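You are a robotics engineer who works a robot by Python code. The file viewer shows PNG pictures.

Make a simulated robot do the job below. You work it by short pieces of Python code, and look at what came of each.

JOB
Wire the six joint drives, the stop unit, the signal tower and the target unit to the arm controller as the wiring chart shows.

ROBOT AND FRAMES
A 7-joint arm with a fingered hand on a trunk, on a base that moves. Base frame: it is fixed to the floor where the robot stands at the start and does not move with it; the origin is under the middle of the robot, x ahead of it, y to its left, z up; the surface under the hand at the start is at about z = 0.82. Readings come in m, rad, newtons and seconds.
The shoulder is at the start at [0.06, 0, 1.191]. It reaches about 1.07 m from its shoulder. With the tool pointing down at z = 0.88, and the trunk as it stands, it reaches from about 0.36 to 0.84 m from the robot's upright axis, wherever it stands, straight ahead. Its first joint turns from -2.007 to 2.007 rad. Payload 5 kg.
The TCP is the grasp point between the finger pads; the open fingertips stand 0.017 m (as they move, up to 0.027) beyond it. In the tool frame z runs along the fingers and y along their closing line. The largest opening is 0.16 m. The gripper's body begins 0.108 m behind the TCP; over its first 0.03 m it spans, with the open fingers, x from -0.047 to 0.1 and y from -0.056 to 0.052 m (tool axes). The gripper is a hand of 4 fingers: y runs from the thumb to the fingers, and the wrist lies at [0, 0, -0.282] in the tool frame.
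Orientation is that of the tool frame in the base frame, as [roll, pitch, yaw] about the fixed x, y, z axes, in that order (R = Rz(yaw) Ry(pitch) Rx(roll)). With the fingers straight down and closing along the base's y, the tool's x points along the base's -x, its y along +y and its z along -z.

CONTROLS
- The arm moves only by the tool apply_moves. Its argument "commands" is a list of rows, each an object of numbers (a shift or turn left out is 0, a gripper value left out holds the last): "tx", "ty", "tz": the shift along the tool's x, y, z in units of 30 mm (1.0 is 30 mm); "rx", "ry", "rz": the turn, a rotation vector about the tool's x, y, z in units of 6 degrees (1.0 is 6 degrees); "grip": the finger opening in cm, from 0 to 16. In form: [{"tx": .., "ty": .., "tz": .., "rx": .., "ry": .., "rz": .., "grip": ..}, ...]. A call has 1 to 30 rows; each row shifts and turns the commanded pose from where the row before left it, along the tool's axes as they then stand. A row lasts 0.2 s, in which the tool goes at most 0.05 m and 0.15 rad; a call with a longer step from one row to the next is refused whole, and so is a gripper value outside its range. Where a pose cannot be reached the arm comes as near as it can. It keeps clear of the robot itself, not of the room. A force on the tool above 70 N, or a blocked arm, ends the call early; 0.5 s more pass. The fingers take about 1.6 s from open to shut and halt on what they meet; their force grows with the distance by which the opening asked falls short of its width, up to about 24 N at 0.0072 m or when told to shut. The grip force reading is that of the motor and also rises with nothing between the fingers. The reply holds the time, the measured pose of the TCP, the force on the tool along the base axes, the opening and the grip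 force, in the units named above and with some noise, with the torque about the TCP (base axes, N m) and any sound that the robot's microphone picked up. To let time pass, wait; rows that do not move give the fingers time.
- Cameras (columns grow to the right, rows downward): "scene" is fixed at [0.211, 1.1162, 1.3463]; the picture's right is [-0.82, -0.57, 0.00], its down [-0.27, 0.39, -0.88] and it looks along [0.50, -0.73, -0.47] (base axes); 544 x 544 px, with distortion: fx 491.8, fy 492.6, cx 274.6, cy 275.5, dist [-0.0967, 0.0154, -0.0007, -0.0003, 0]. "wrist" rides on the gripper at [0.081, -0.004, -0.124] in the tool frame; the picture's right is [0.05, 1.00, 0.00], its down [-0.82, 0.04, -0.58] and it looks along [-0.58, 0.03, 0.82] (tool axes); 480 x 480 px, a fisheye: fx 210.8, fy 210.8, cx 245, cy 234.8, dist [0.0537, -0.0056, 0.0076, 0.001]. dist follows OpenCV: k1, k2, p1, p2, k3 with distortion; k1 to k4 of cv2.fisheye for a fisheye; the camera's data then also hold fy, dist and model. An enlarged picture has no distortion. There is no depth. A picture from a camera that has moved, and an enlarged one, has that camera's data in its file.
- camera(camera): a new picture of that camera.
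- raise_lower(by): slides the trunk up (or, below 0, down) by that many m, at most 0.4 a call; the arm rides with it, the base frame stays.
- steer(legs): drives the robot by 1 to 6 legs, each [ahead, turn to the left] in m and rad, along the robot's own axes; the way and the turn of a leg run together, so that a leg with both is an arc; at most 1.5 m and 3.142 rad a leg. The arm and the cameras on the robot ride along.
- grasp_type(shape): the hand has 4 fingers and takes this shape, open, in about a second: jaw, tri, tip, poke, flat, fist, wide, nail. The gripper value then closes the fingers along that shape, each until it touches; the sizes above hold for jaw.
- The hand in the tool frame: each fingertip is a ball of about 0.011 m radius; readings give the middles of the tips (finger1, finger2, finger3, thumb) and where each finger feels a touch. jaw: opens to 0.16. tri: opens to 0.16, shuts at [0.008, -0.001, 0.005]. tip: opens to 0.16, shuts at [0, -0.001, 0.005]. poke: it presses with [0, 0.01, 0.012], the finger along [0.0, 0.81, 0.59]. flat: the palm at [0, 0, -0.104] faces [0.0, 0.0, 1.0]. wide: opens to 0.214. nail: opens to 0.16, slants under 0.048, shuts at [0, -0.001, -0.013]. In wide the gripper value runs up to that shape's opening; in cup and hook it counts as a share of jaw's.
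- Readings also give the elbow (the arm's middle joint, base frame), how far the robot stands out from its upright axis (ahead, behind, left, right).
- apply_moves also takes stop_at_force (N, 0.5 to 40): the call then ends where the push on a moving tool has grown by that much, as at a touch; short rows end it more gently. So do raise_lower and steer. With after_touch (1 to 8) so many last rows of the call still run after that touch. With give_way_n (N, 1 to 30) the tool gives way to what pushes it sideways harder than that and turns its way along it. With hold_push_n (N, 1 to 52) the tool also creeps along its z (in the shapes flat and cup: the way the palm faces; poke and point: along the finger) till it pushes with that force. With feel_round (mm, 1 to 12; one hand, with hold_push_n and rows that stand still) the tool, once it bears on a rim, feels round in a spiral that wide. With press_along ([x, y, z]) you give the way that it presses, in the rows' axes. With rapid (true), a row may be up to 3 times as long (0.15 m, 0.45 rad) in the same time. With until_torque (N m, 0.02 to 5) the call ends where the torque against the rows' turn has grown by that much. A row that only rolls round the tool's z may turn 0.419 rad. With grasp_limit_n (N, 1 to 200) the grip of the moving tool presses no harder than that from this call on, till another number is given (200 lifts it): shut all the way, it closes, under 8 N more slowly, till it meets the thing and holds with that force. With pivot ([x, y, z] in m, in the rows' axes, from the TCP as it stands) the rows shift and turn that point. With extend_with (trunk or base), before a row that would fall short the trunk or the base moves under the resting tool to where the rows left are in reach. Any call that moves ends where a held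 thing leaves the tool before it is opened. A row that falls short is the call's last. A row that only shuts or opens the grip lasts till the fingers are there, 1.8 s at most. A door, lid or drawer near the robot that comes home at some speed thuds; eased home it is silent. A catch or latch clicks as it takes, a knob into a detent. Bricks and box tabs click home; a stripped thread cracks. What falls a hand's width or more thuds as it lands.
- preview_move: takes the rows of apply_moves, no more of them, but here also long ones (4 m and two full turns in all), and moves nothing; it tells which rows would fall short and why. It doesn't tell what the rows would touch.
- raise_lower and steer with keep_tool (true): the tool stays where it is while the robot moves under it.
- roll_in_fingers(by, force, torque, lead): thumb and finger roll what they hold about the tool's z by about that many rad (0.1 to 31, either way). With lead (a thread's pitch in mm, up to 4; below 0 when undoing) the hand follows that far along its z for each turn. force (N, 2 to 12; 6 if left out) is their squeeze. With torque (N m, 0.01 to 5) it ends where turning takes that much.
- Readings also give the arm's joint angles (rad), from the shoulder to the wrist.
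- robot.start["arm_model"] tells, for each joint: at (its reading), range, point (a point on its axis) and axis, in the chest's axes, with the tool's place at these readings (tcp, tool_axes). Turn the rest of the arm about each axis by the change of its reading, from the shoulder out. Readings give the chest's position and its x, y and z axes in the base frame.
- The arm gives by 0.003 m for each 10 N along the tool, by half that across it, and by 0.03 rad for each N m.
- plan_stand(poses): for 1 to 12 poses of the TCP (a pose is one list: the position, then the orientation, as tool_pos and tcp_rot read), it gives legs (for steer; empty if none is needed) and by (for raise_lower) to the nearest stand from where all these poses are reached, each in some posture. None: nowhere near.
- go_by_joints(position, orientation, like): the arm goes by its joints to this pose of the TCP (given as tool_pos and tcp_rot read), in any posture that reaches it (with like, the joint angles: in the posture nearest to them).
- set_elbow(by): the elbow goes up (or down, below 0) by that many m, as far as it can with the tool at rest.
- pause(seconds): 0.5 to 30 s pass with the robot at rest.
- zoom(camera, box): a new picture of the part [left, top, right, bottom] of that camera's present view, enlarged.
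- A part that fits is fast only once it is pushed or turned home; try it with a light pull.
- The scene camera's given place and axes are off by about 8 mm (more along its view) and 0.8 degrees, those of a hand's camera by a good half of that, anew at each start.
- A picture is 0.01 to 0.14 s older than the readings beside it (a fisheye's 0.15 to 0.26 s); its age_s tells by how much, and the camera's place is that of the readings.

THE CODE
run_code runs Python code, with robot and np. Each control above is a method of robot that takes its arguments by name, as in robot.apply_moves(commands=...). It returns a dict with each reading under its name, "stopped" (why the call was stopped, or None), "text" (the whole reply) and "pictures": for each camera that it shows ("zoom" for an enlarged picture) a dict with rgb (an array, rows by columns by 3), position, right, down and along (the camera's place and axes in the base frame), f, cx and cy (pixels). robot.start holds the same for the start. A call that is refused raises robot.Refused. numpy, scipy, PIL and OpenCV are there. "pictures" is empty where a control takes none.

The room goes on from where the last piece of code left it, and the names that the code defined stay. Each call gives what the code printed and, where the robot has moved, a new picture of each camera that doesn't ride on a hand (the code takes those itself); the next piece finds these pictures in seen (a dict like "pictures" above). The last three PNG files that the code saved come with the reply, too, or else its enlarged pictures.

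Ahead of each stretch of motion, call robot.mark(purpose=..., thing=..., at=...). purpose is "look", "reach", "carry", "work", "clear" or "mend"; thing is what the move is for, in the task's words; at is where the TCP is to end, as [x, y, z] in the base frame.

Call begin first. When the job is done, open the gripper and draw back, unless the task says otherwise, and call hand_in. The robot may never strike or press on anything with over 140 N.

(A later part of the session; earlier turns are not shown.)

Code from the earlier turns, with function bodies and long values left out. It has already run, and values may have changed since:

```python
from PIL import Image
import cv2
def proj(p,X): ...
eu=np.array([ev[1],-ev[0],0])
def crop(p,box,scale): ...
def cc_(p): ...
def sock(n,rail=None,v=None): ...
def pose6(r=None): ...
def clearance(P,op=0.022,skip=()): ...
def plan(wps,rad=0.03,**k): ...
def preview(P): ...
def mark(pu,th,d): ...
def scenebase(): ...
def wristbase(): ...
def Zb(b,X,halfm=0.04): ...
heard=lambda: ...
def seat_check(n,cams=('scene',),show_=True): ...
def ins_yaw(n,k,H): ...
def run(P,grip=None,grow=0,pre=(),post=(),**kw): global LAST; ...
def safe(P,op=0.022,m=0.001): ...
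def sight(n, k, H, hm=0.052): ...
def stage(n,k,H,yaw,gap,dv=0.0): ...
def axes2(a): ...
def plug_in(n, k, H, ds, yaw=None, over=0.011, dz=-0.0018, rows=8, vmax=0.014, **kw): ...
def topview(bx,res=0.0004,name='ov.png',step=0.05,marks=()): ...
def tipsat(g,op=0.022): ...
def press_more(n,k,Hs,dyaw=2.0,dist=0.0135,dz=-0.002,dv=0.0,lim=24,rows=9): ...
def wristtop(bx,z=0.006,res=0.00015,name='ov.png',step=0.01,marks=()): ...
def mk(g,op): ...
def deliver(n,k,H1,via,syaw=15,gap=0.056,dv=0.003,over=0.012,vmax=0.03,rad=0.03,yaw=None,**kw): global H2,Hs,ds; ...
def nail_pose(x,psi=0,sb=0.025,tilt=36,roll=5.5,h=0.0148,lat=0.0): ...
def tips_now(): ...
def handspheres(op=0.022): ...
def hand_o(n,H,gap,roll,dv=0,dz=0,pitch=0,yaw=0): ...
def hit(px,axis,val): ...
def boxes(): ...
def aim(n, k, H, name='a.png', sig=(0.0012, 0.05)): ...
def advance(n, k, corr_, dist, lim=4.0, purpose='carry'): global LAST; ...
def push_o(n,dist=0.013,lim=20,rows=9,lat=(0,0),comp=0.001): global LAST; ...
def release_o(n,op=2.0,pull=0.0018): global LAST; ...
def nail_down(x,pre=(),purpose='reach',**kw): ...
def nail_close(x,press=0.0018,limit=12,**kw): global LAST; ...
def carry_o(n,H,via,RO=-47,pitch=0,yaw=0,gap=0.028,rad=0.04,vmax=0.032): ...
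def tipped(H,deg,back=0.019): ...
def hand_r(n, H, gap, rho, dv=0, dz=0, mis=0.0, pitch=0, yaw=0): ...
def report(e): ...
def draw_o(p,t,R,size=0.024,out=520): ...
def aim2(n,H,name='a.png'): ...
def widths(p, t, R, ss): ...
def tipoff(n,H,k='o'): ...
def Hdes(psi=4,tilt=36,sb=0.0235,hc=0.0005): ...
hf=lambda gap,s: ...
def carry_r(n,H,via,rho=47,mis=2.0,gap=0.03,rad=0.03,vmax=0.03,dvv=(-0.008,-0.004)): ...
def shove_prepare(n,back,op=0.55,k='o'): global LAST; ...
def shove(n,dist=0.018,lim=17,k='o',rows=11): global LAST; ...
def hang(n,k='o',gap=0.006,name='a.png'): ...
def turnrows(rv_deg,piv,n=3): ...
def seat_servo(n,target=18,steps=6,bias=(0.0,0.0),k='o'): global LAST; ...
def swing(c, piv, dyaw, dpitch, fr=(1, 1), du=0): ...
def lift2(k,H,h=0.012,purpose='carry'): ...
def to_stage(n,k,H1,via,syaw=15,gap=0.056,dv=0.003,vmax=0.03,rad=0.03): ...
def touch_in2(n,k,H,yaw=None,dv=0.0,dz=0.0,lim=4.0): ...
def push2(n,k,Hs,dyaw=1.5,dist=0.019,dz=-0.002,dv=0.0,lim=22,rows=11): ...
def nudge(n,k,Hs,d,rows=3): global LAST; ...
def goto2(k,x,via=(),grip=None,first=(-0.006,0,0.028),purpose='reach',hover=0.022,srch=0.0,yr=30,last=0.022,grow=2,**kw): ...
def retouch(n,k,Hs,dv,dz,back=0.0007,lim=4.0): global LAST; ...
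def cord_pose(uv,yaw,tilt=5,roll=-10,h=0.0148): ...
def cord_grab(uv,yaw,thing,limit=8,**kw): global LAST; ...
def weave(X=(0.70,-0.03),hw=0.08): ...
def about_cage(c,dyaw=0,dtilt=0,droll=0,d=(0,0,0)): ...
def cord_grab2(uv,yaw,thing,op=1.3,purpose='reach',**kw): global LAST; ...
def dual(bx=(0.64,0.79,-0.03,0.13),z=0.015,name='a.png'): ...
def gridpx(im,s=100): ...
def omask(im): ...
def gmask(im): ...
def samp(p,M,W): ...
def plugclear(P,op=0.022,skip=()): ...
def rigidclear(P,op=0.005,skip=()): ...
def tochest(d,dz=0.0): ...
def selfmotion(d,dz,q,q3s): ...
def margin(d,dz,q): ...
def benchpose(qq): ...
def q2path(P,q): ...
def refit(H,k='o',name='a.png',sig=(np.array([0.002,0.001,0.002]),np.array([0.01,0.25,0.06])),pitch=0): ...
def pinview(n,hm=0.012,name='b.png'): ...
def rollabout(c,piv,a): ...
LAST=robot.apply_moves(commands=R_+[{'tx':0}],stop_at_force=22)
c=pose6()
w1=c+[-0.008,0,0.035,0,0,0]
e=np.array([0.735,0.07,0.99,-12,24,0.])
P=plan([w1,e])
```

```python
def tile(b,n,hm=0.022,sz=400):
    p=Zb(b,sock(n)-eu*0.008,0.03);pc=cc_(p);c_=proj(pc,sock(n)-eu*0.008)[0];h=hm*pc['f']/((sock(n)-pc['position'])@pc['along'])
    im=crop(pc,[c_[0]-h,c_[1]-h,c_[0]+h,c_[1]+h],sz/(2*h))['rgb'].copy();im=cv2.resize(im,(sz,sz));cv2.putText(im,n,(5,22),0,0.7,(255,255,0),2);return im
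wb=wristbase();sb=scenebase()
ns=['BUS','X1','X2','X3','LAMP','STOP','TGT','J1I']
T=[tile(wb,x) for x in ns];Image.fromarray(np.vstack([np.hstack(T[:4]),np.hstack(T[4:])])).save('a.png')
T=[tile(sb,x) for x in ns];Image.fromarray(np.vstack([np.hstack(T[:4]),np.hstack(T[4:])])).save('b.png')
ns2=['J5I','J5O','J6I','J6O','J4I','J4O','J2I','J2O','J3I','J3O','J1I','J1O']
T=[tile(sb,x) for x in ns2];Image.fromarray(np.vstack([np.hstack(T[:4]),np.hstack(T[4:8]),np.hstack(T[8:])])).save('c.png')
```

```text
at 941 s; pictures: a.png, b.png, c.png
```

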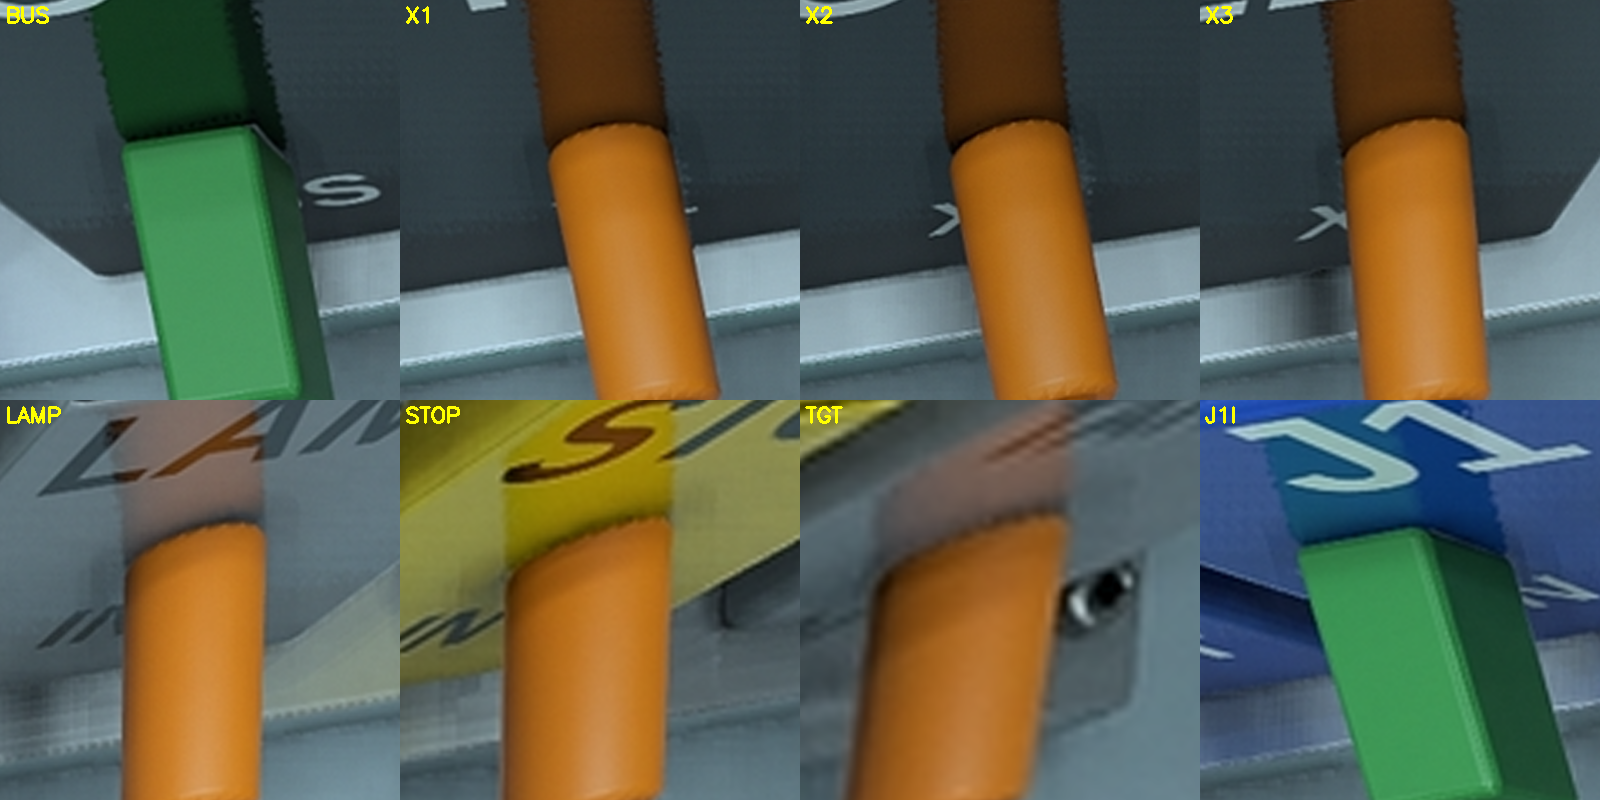

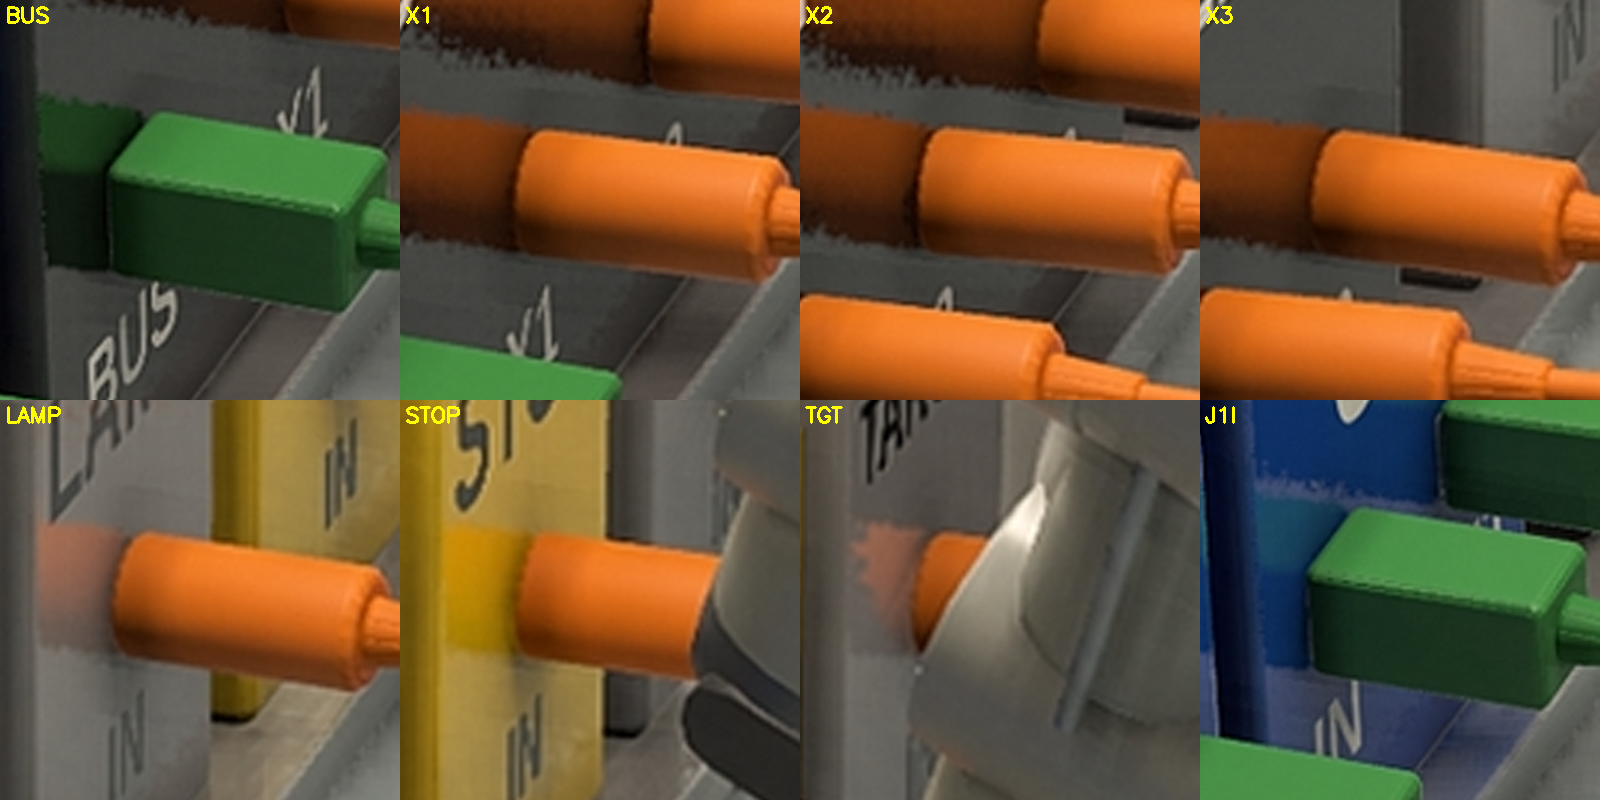

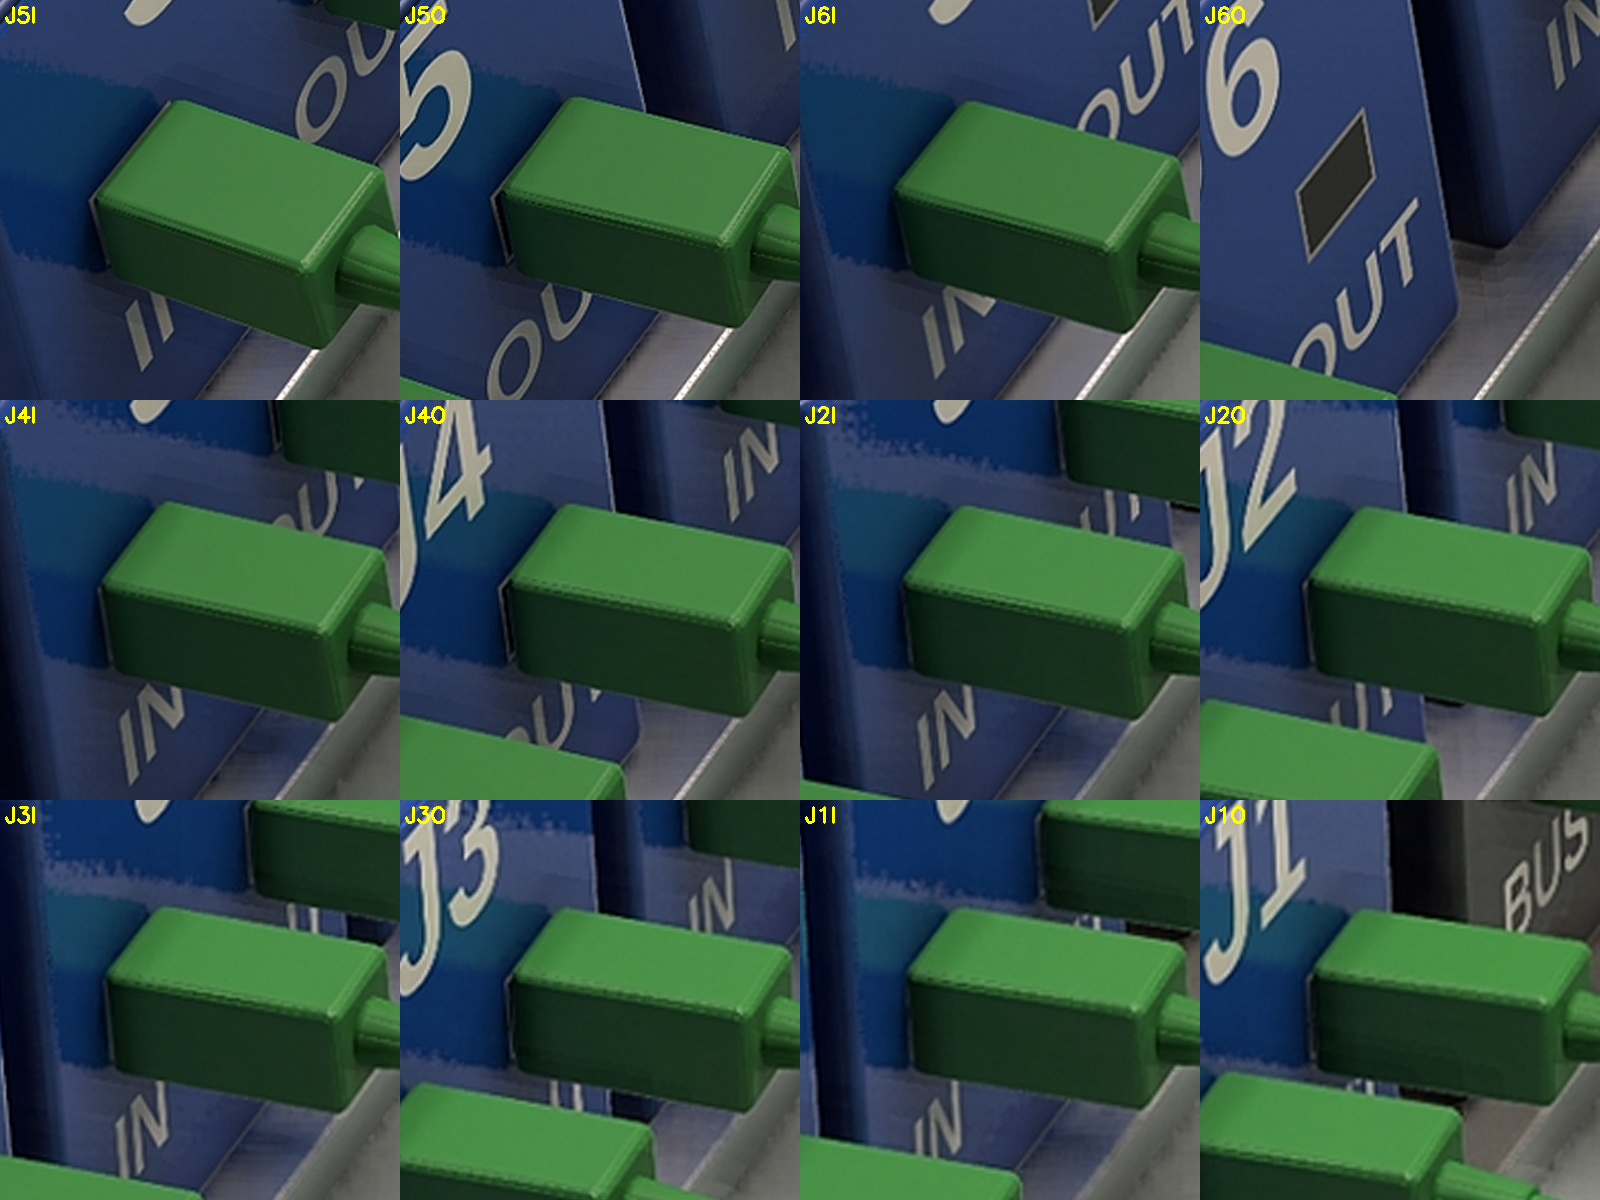

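```python
for x in ['J5I','J5O','J6I','J4I','J4O','J2I','J2O','J3I','J3O','J1I','J1O','BUS','X1','X2','X3','LAMP']:
    try: seat_check(x)
    except Exception as ex: print(x,ex)
topview([0.50,0.87,0.10,0.78],res=0.0005,name='a.png')
T=[tile(sb,x,hm=0.011,sz=500) for x in ['J5O','J4O','J3O']];Image.fromarray(np.hstack(T)).save('b.png')
p=robot.zoom(camera='wrist',box=[200,100,450,290])['pictures']['zoom']['rgb'];Image.fromarray(p).resize((p.shape[1]*2,p.shape[0]*2),Image.LANCZOS).save('c.png')
```

```text
J5I seat: front [-0.8  0.  -0.2] ang [-2.4  0.9 -3.3] sd 0.34 [101]
J5O seat: front [-0.8 -0.4 -0.1] ang [ 1.2  0.4 -4.2] sd 0.34 [102]
J6I seat: front [-0.2 -0.2 -0.3] ang [-2.5 -0.7 -5.6] sd 0.36 [101]
J4I seat: front [-0.4 -0.5 -0.2] ang [-1.3 -0.9 -0.4] sd 0.39 [101]
J4O seat: front [-0.6 -0.3 -0. ] ang [2.3 1.6 7.2] sd 0.34 [101]
J2I seat: front [-0.1 -0.2 -0. ] ang [0.5 1.3 5.4] sd 0.31 [100]
J2O seat: front [-0.5 -0.3  0.1] ang [0.7 0.9 4.8] sd 0.33 [100]
J3I seat: front [-0.4 -0.2  0.1] ang [-0.2  0.1  3.6] sd 0.30 [99]
J3O seat: front [-0.6 -0.2  0.1] ang [1.6 1.8 4.2] sd 0.31 [99]
J1I seat: front [-0.3 -0.2  0.1] ang [-0.2 -0.3  1.3] sd 0.27 [99]
J1O seat: front [-0.9 -0.2  0.3] ang [-0.5 -0.3  0.5] sd 0.30 [99]
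BUS seat: front [-0.   0.1 -0. ] ang [-0.8  1.2 -2.2] sd 0.25 [85]
X1 seat: front [-0.6  0.   0.2] ang [ 0.1 -0.7 -1. ] sd 0.38 [74]
X2 seat: front [-0.8 -0.   0.4] ang [ 0.4 -1.6 -1.8] sd 0.37 [74]
X3 seat: front [-0.   0.   0.2] ang [-0.7  0.5 -1.8] sd 0.37 [74]
LAMP seat: front [-0.   0.   0.1] ang [-2.9  1.5  0.9] sd 0.46 [52]
at 941 s; pictures: a.png, b.png, c.png
```

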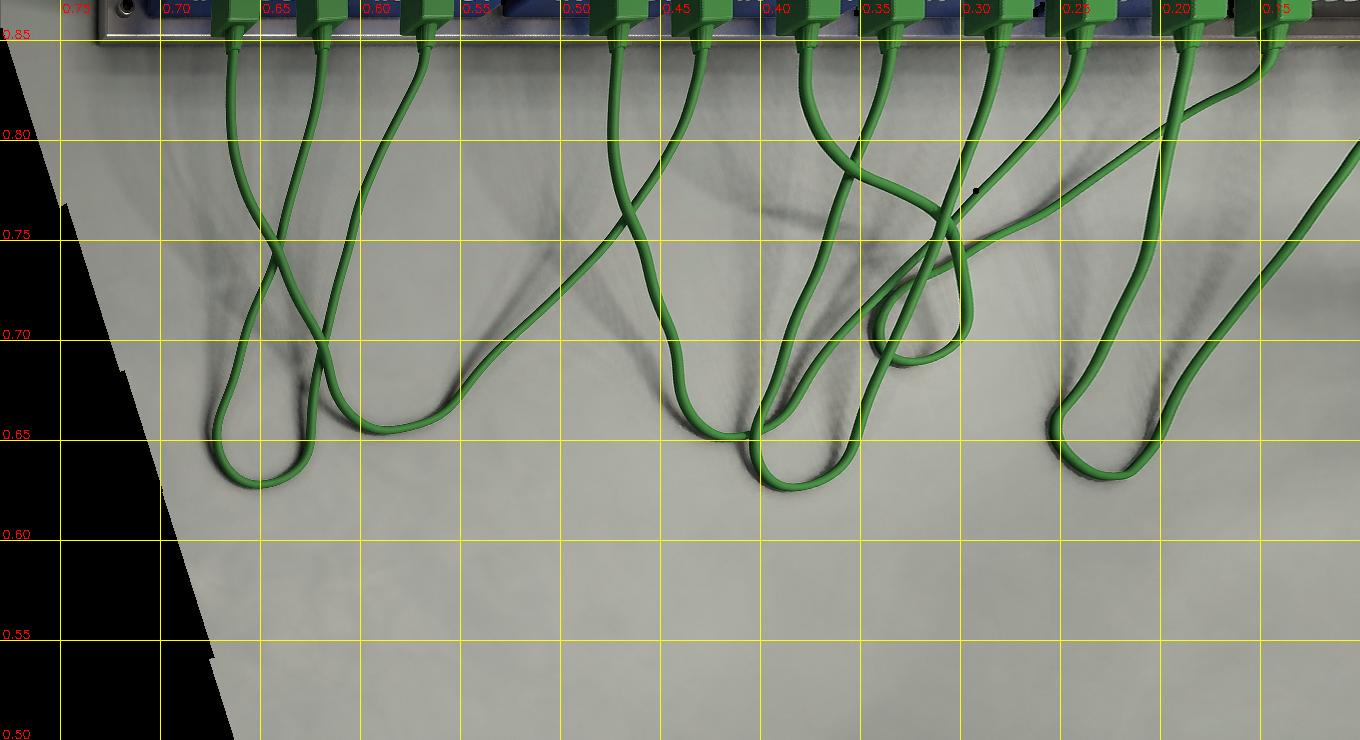

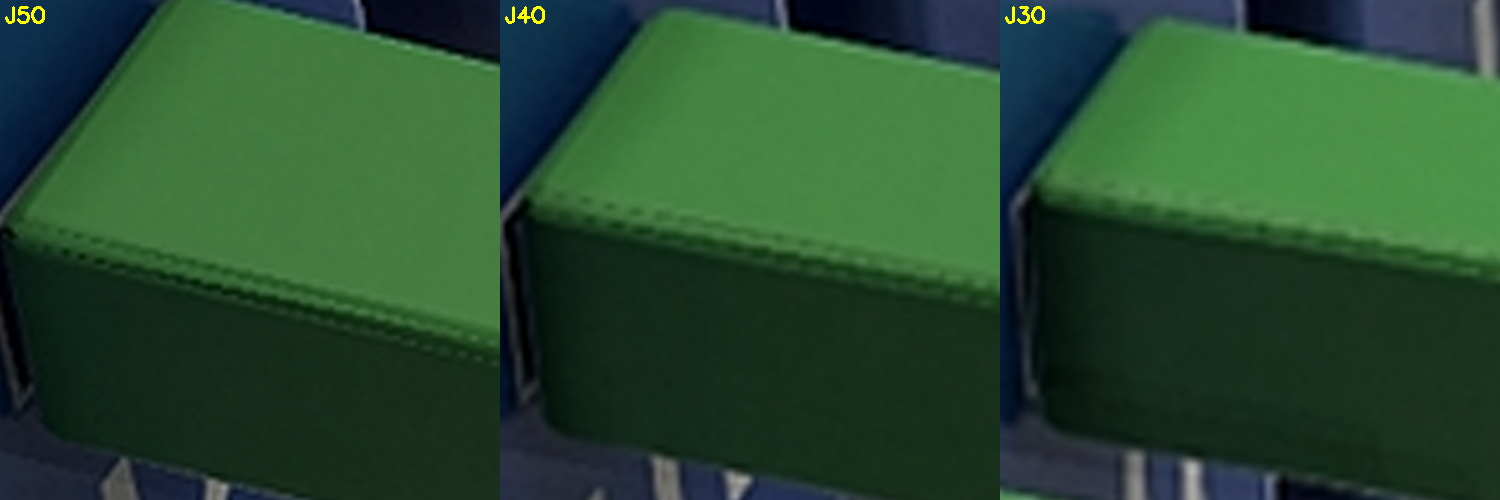

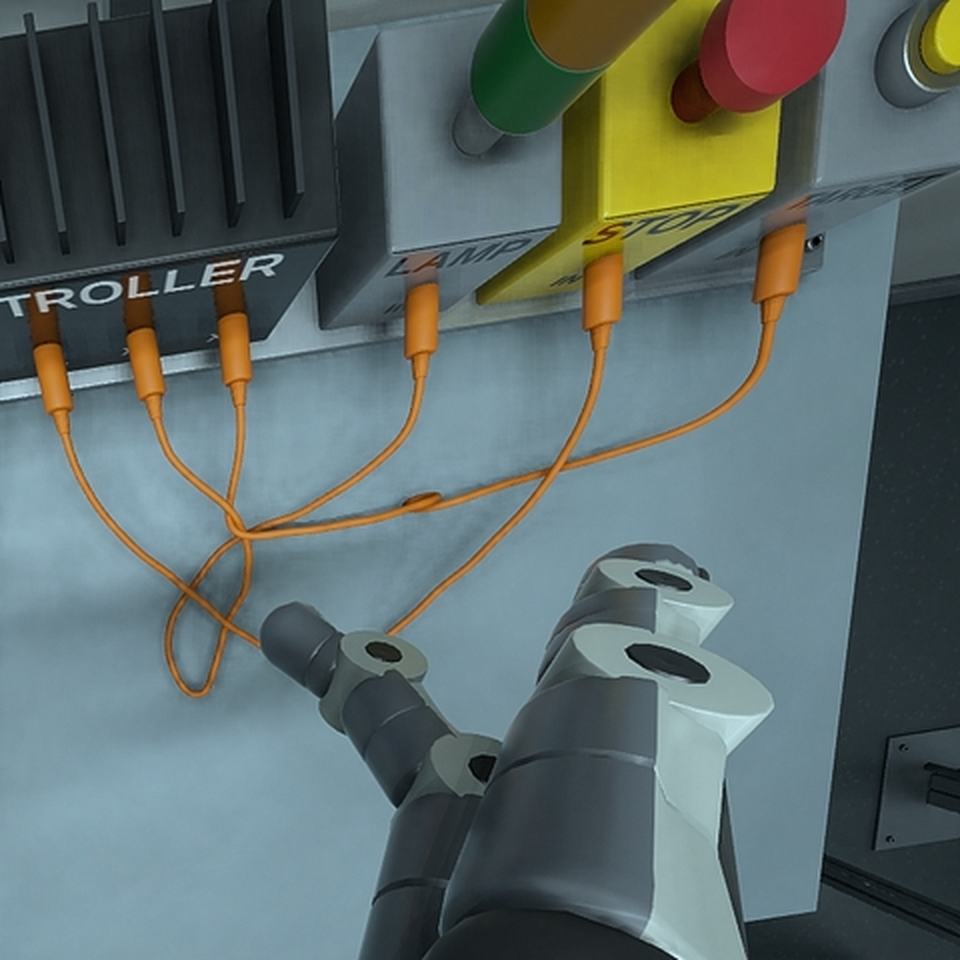

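```python
p=robot.zoom(camera='wrist',box=[270,165,312,207])['pictures']['zoom']['rgb']
p2=robot.zoom(camera='scene',box=[272,205,362,285])['pictures']['zoom']['rgb']
Image.fromarray(p).resize((900,900),Image.LANCZOS).save('a.png');Image.fromarray(p2).resize((p2.shape[1]*2,p2.shape[0]*2),Image.LANCZOS).save('b.png')
p3=robot.zoom(camera='scene',box=[15,50,240,310])['pictures']['zoom']['rgb'];Image.fromarray(p3).save('c.png')
```

```text
at 941 s; pictures: a.png, b.png, c.png
```

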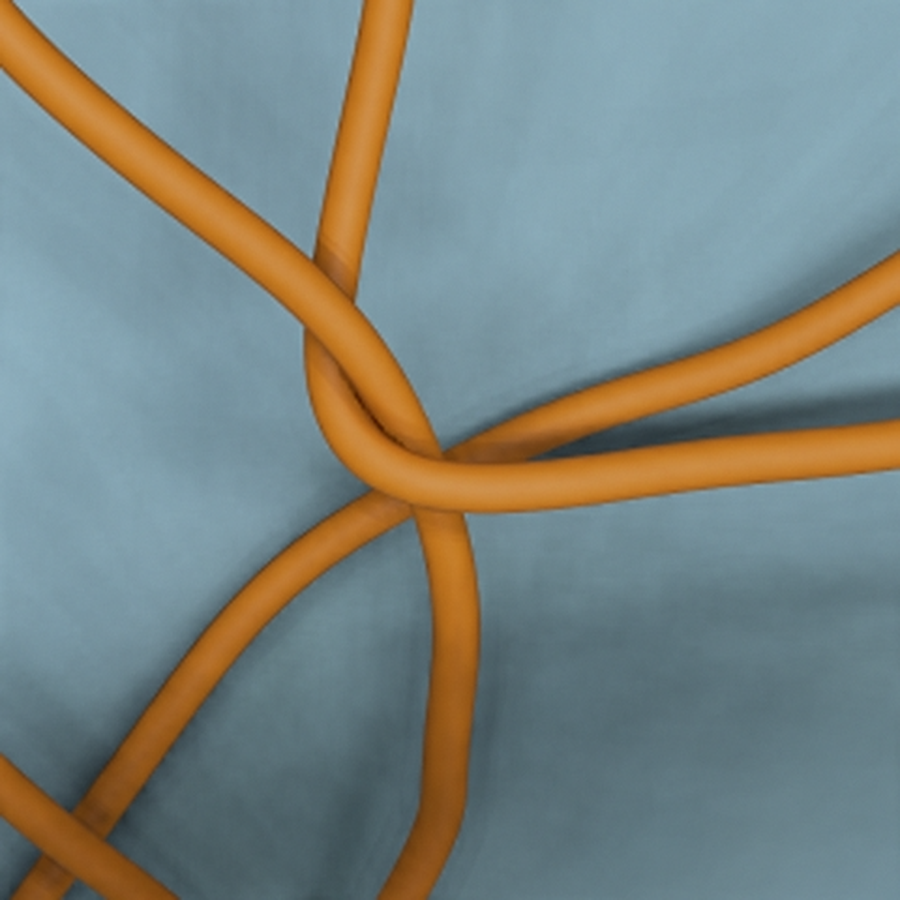

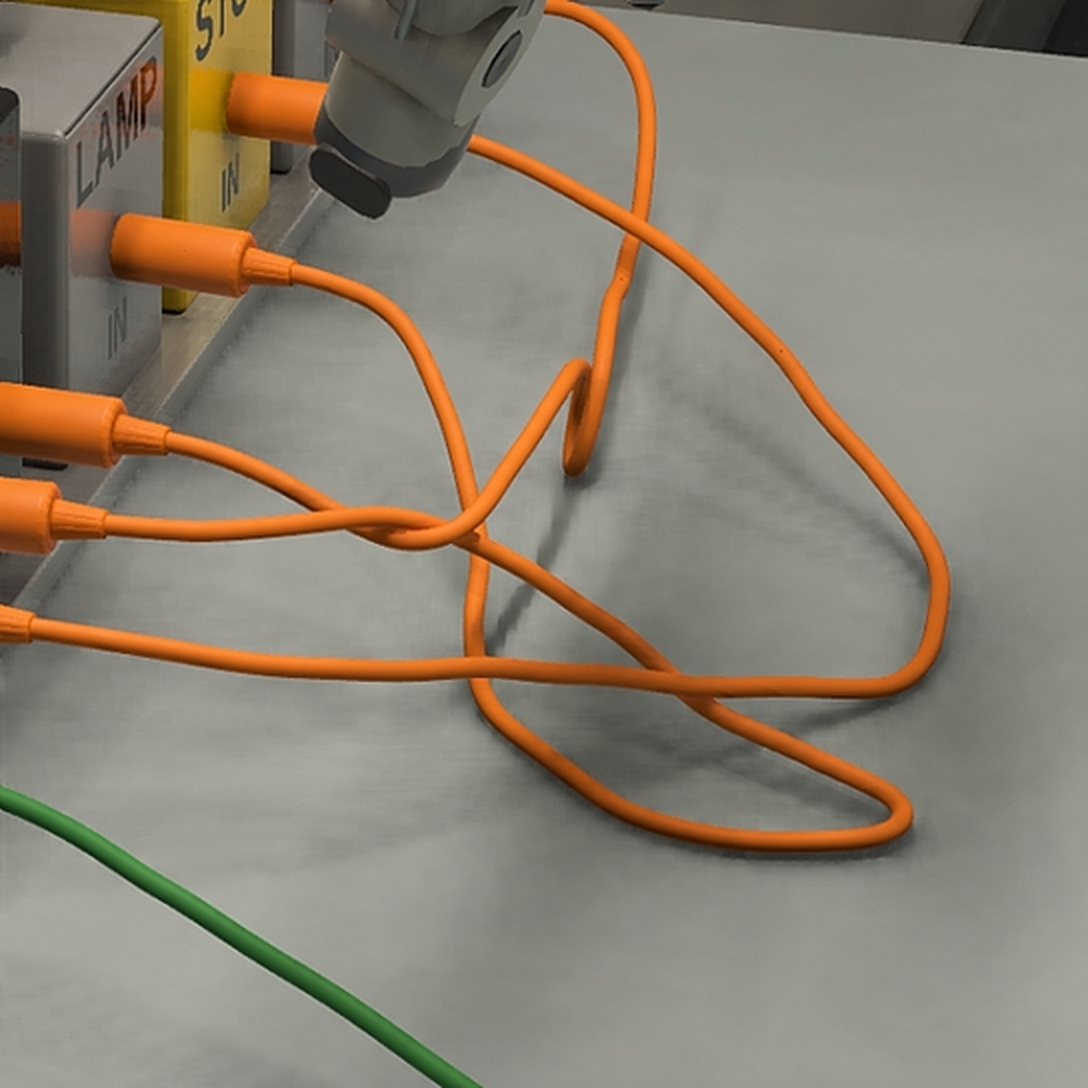

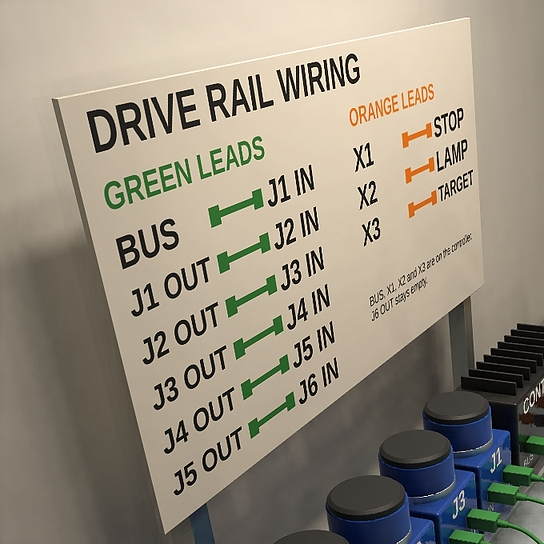

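Request:
hand_in()

```text
Handed in.
```

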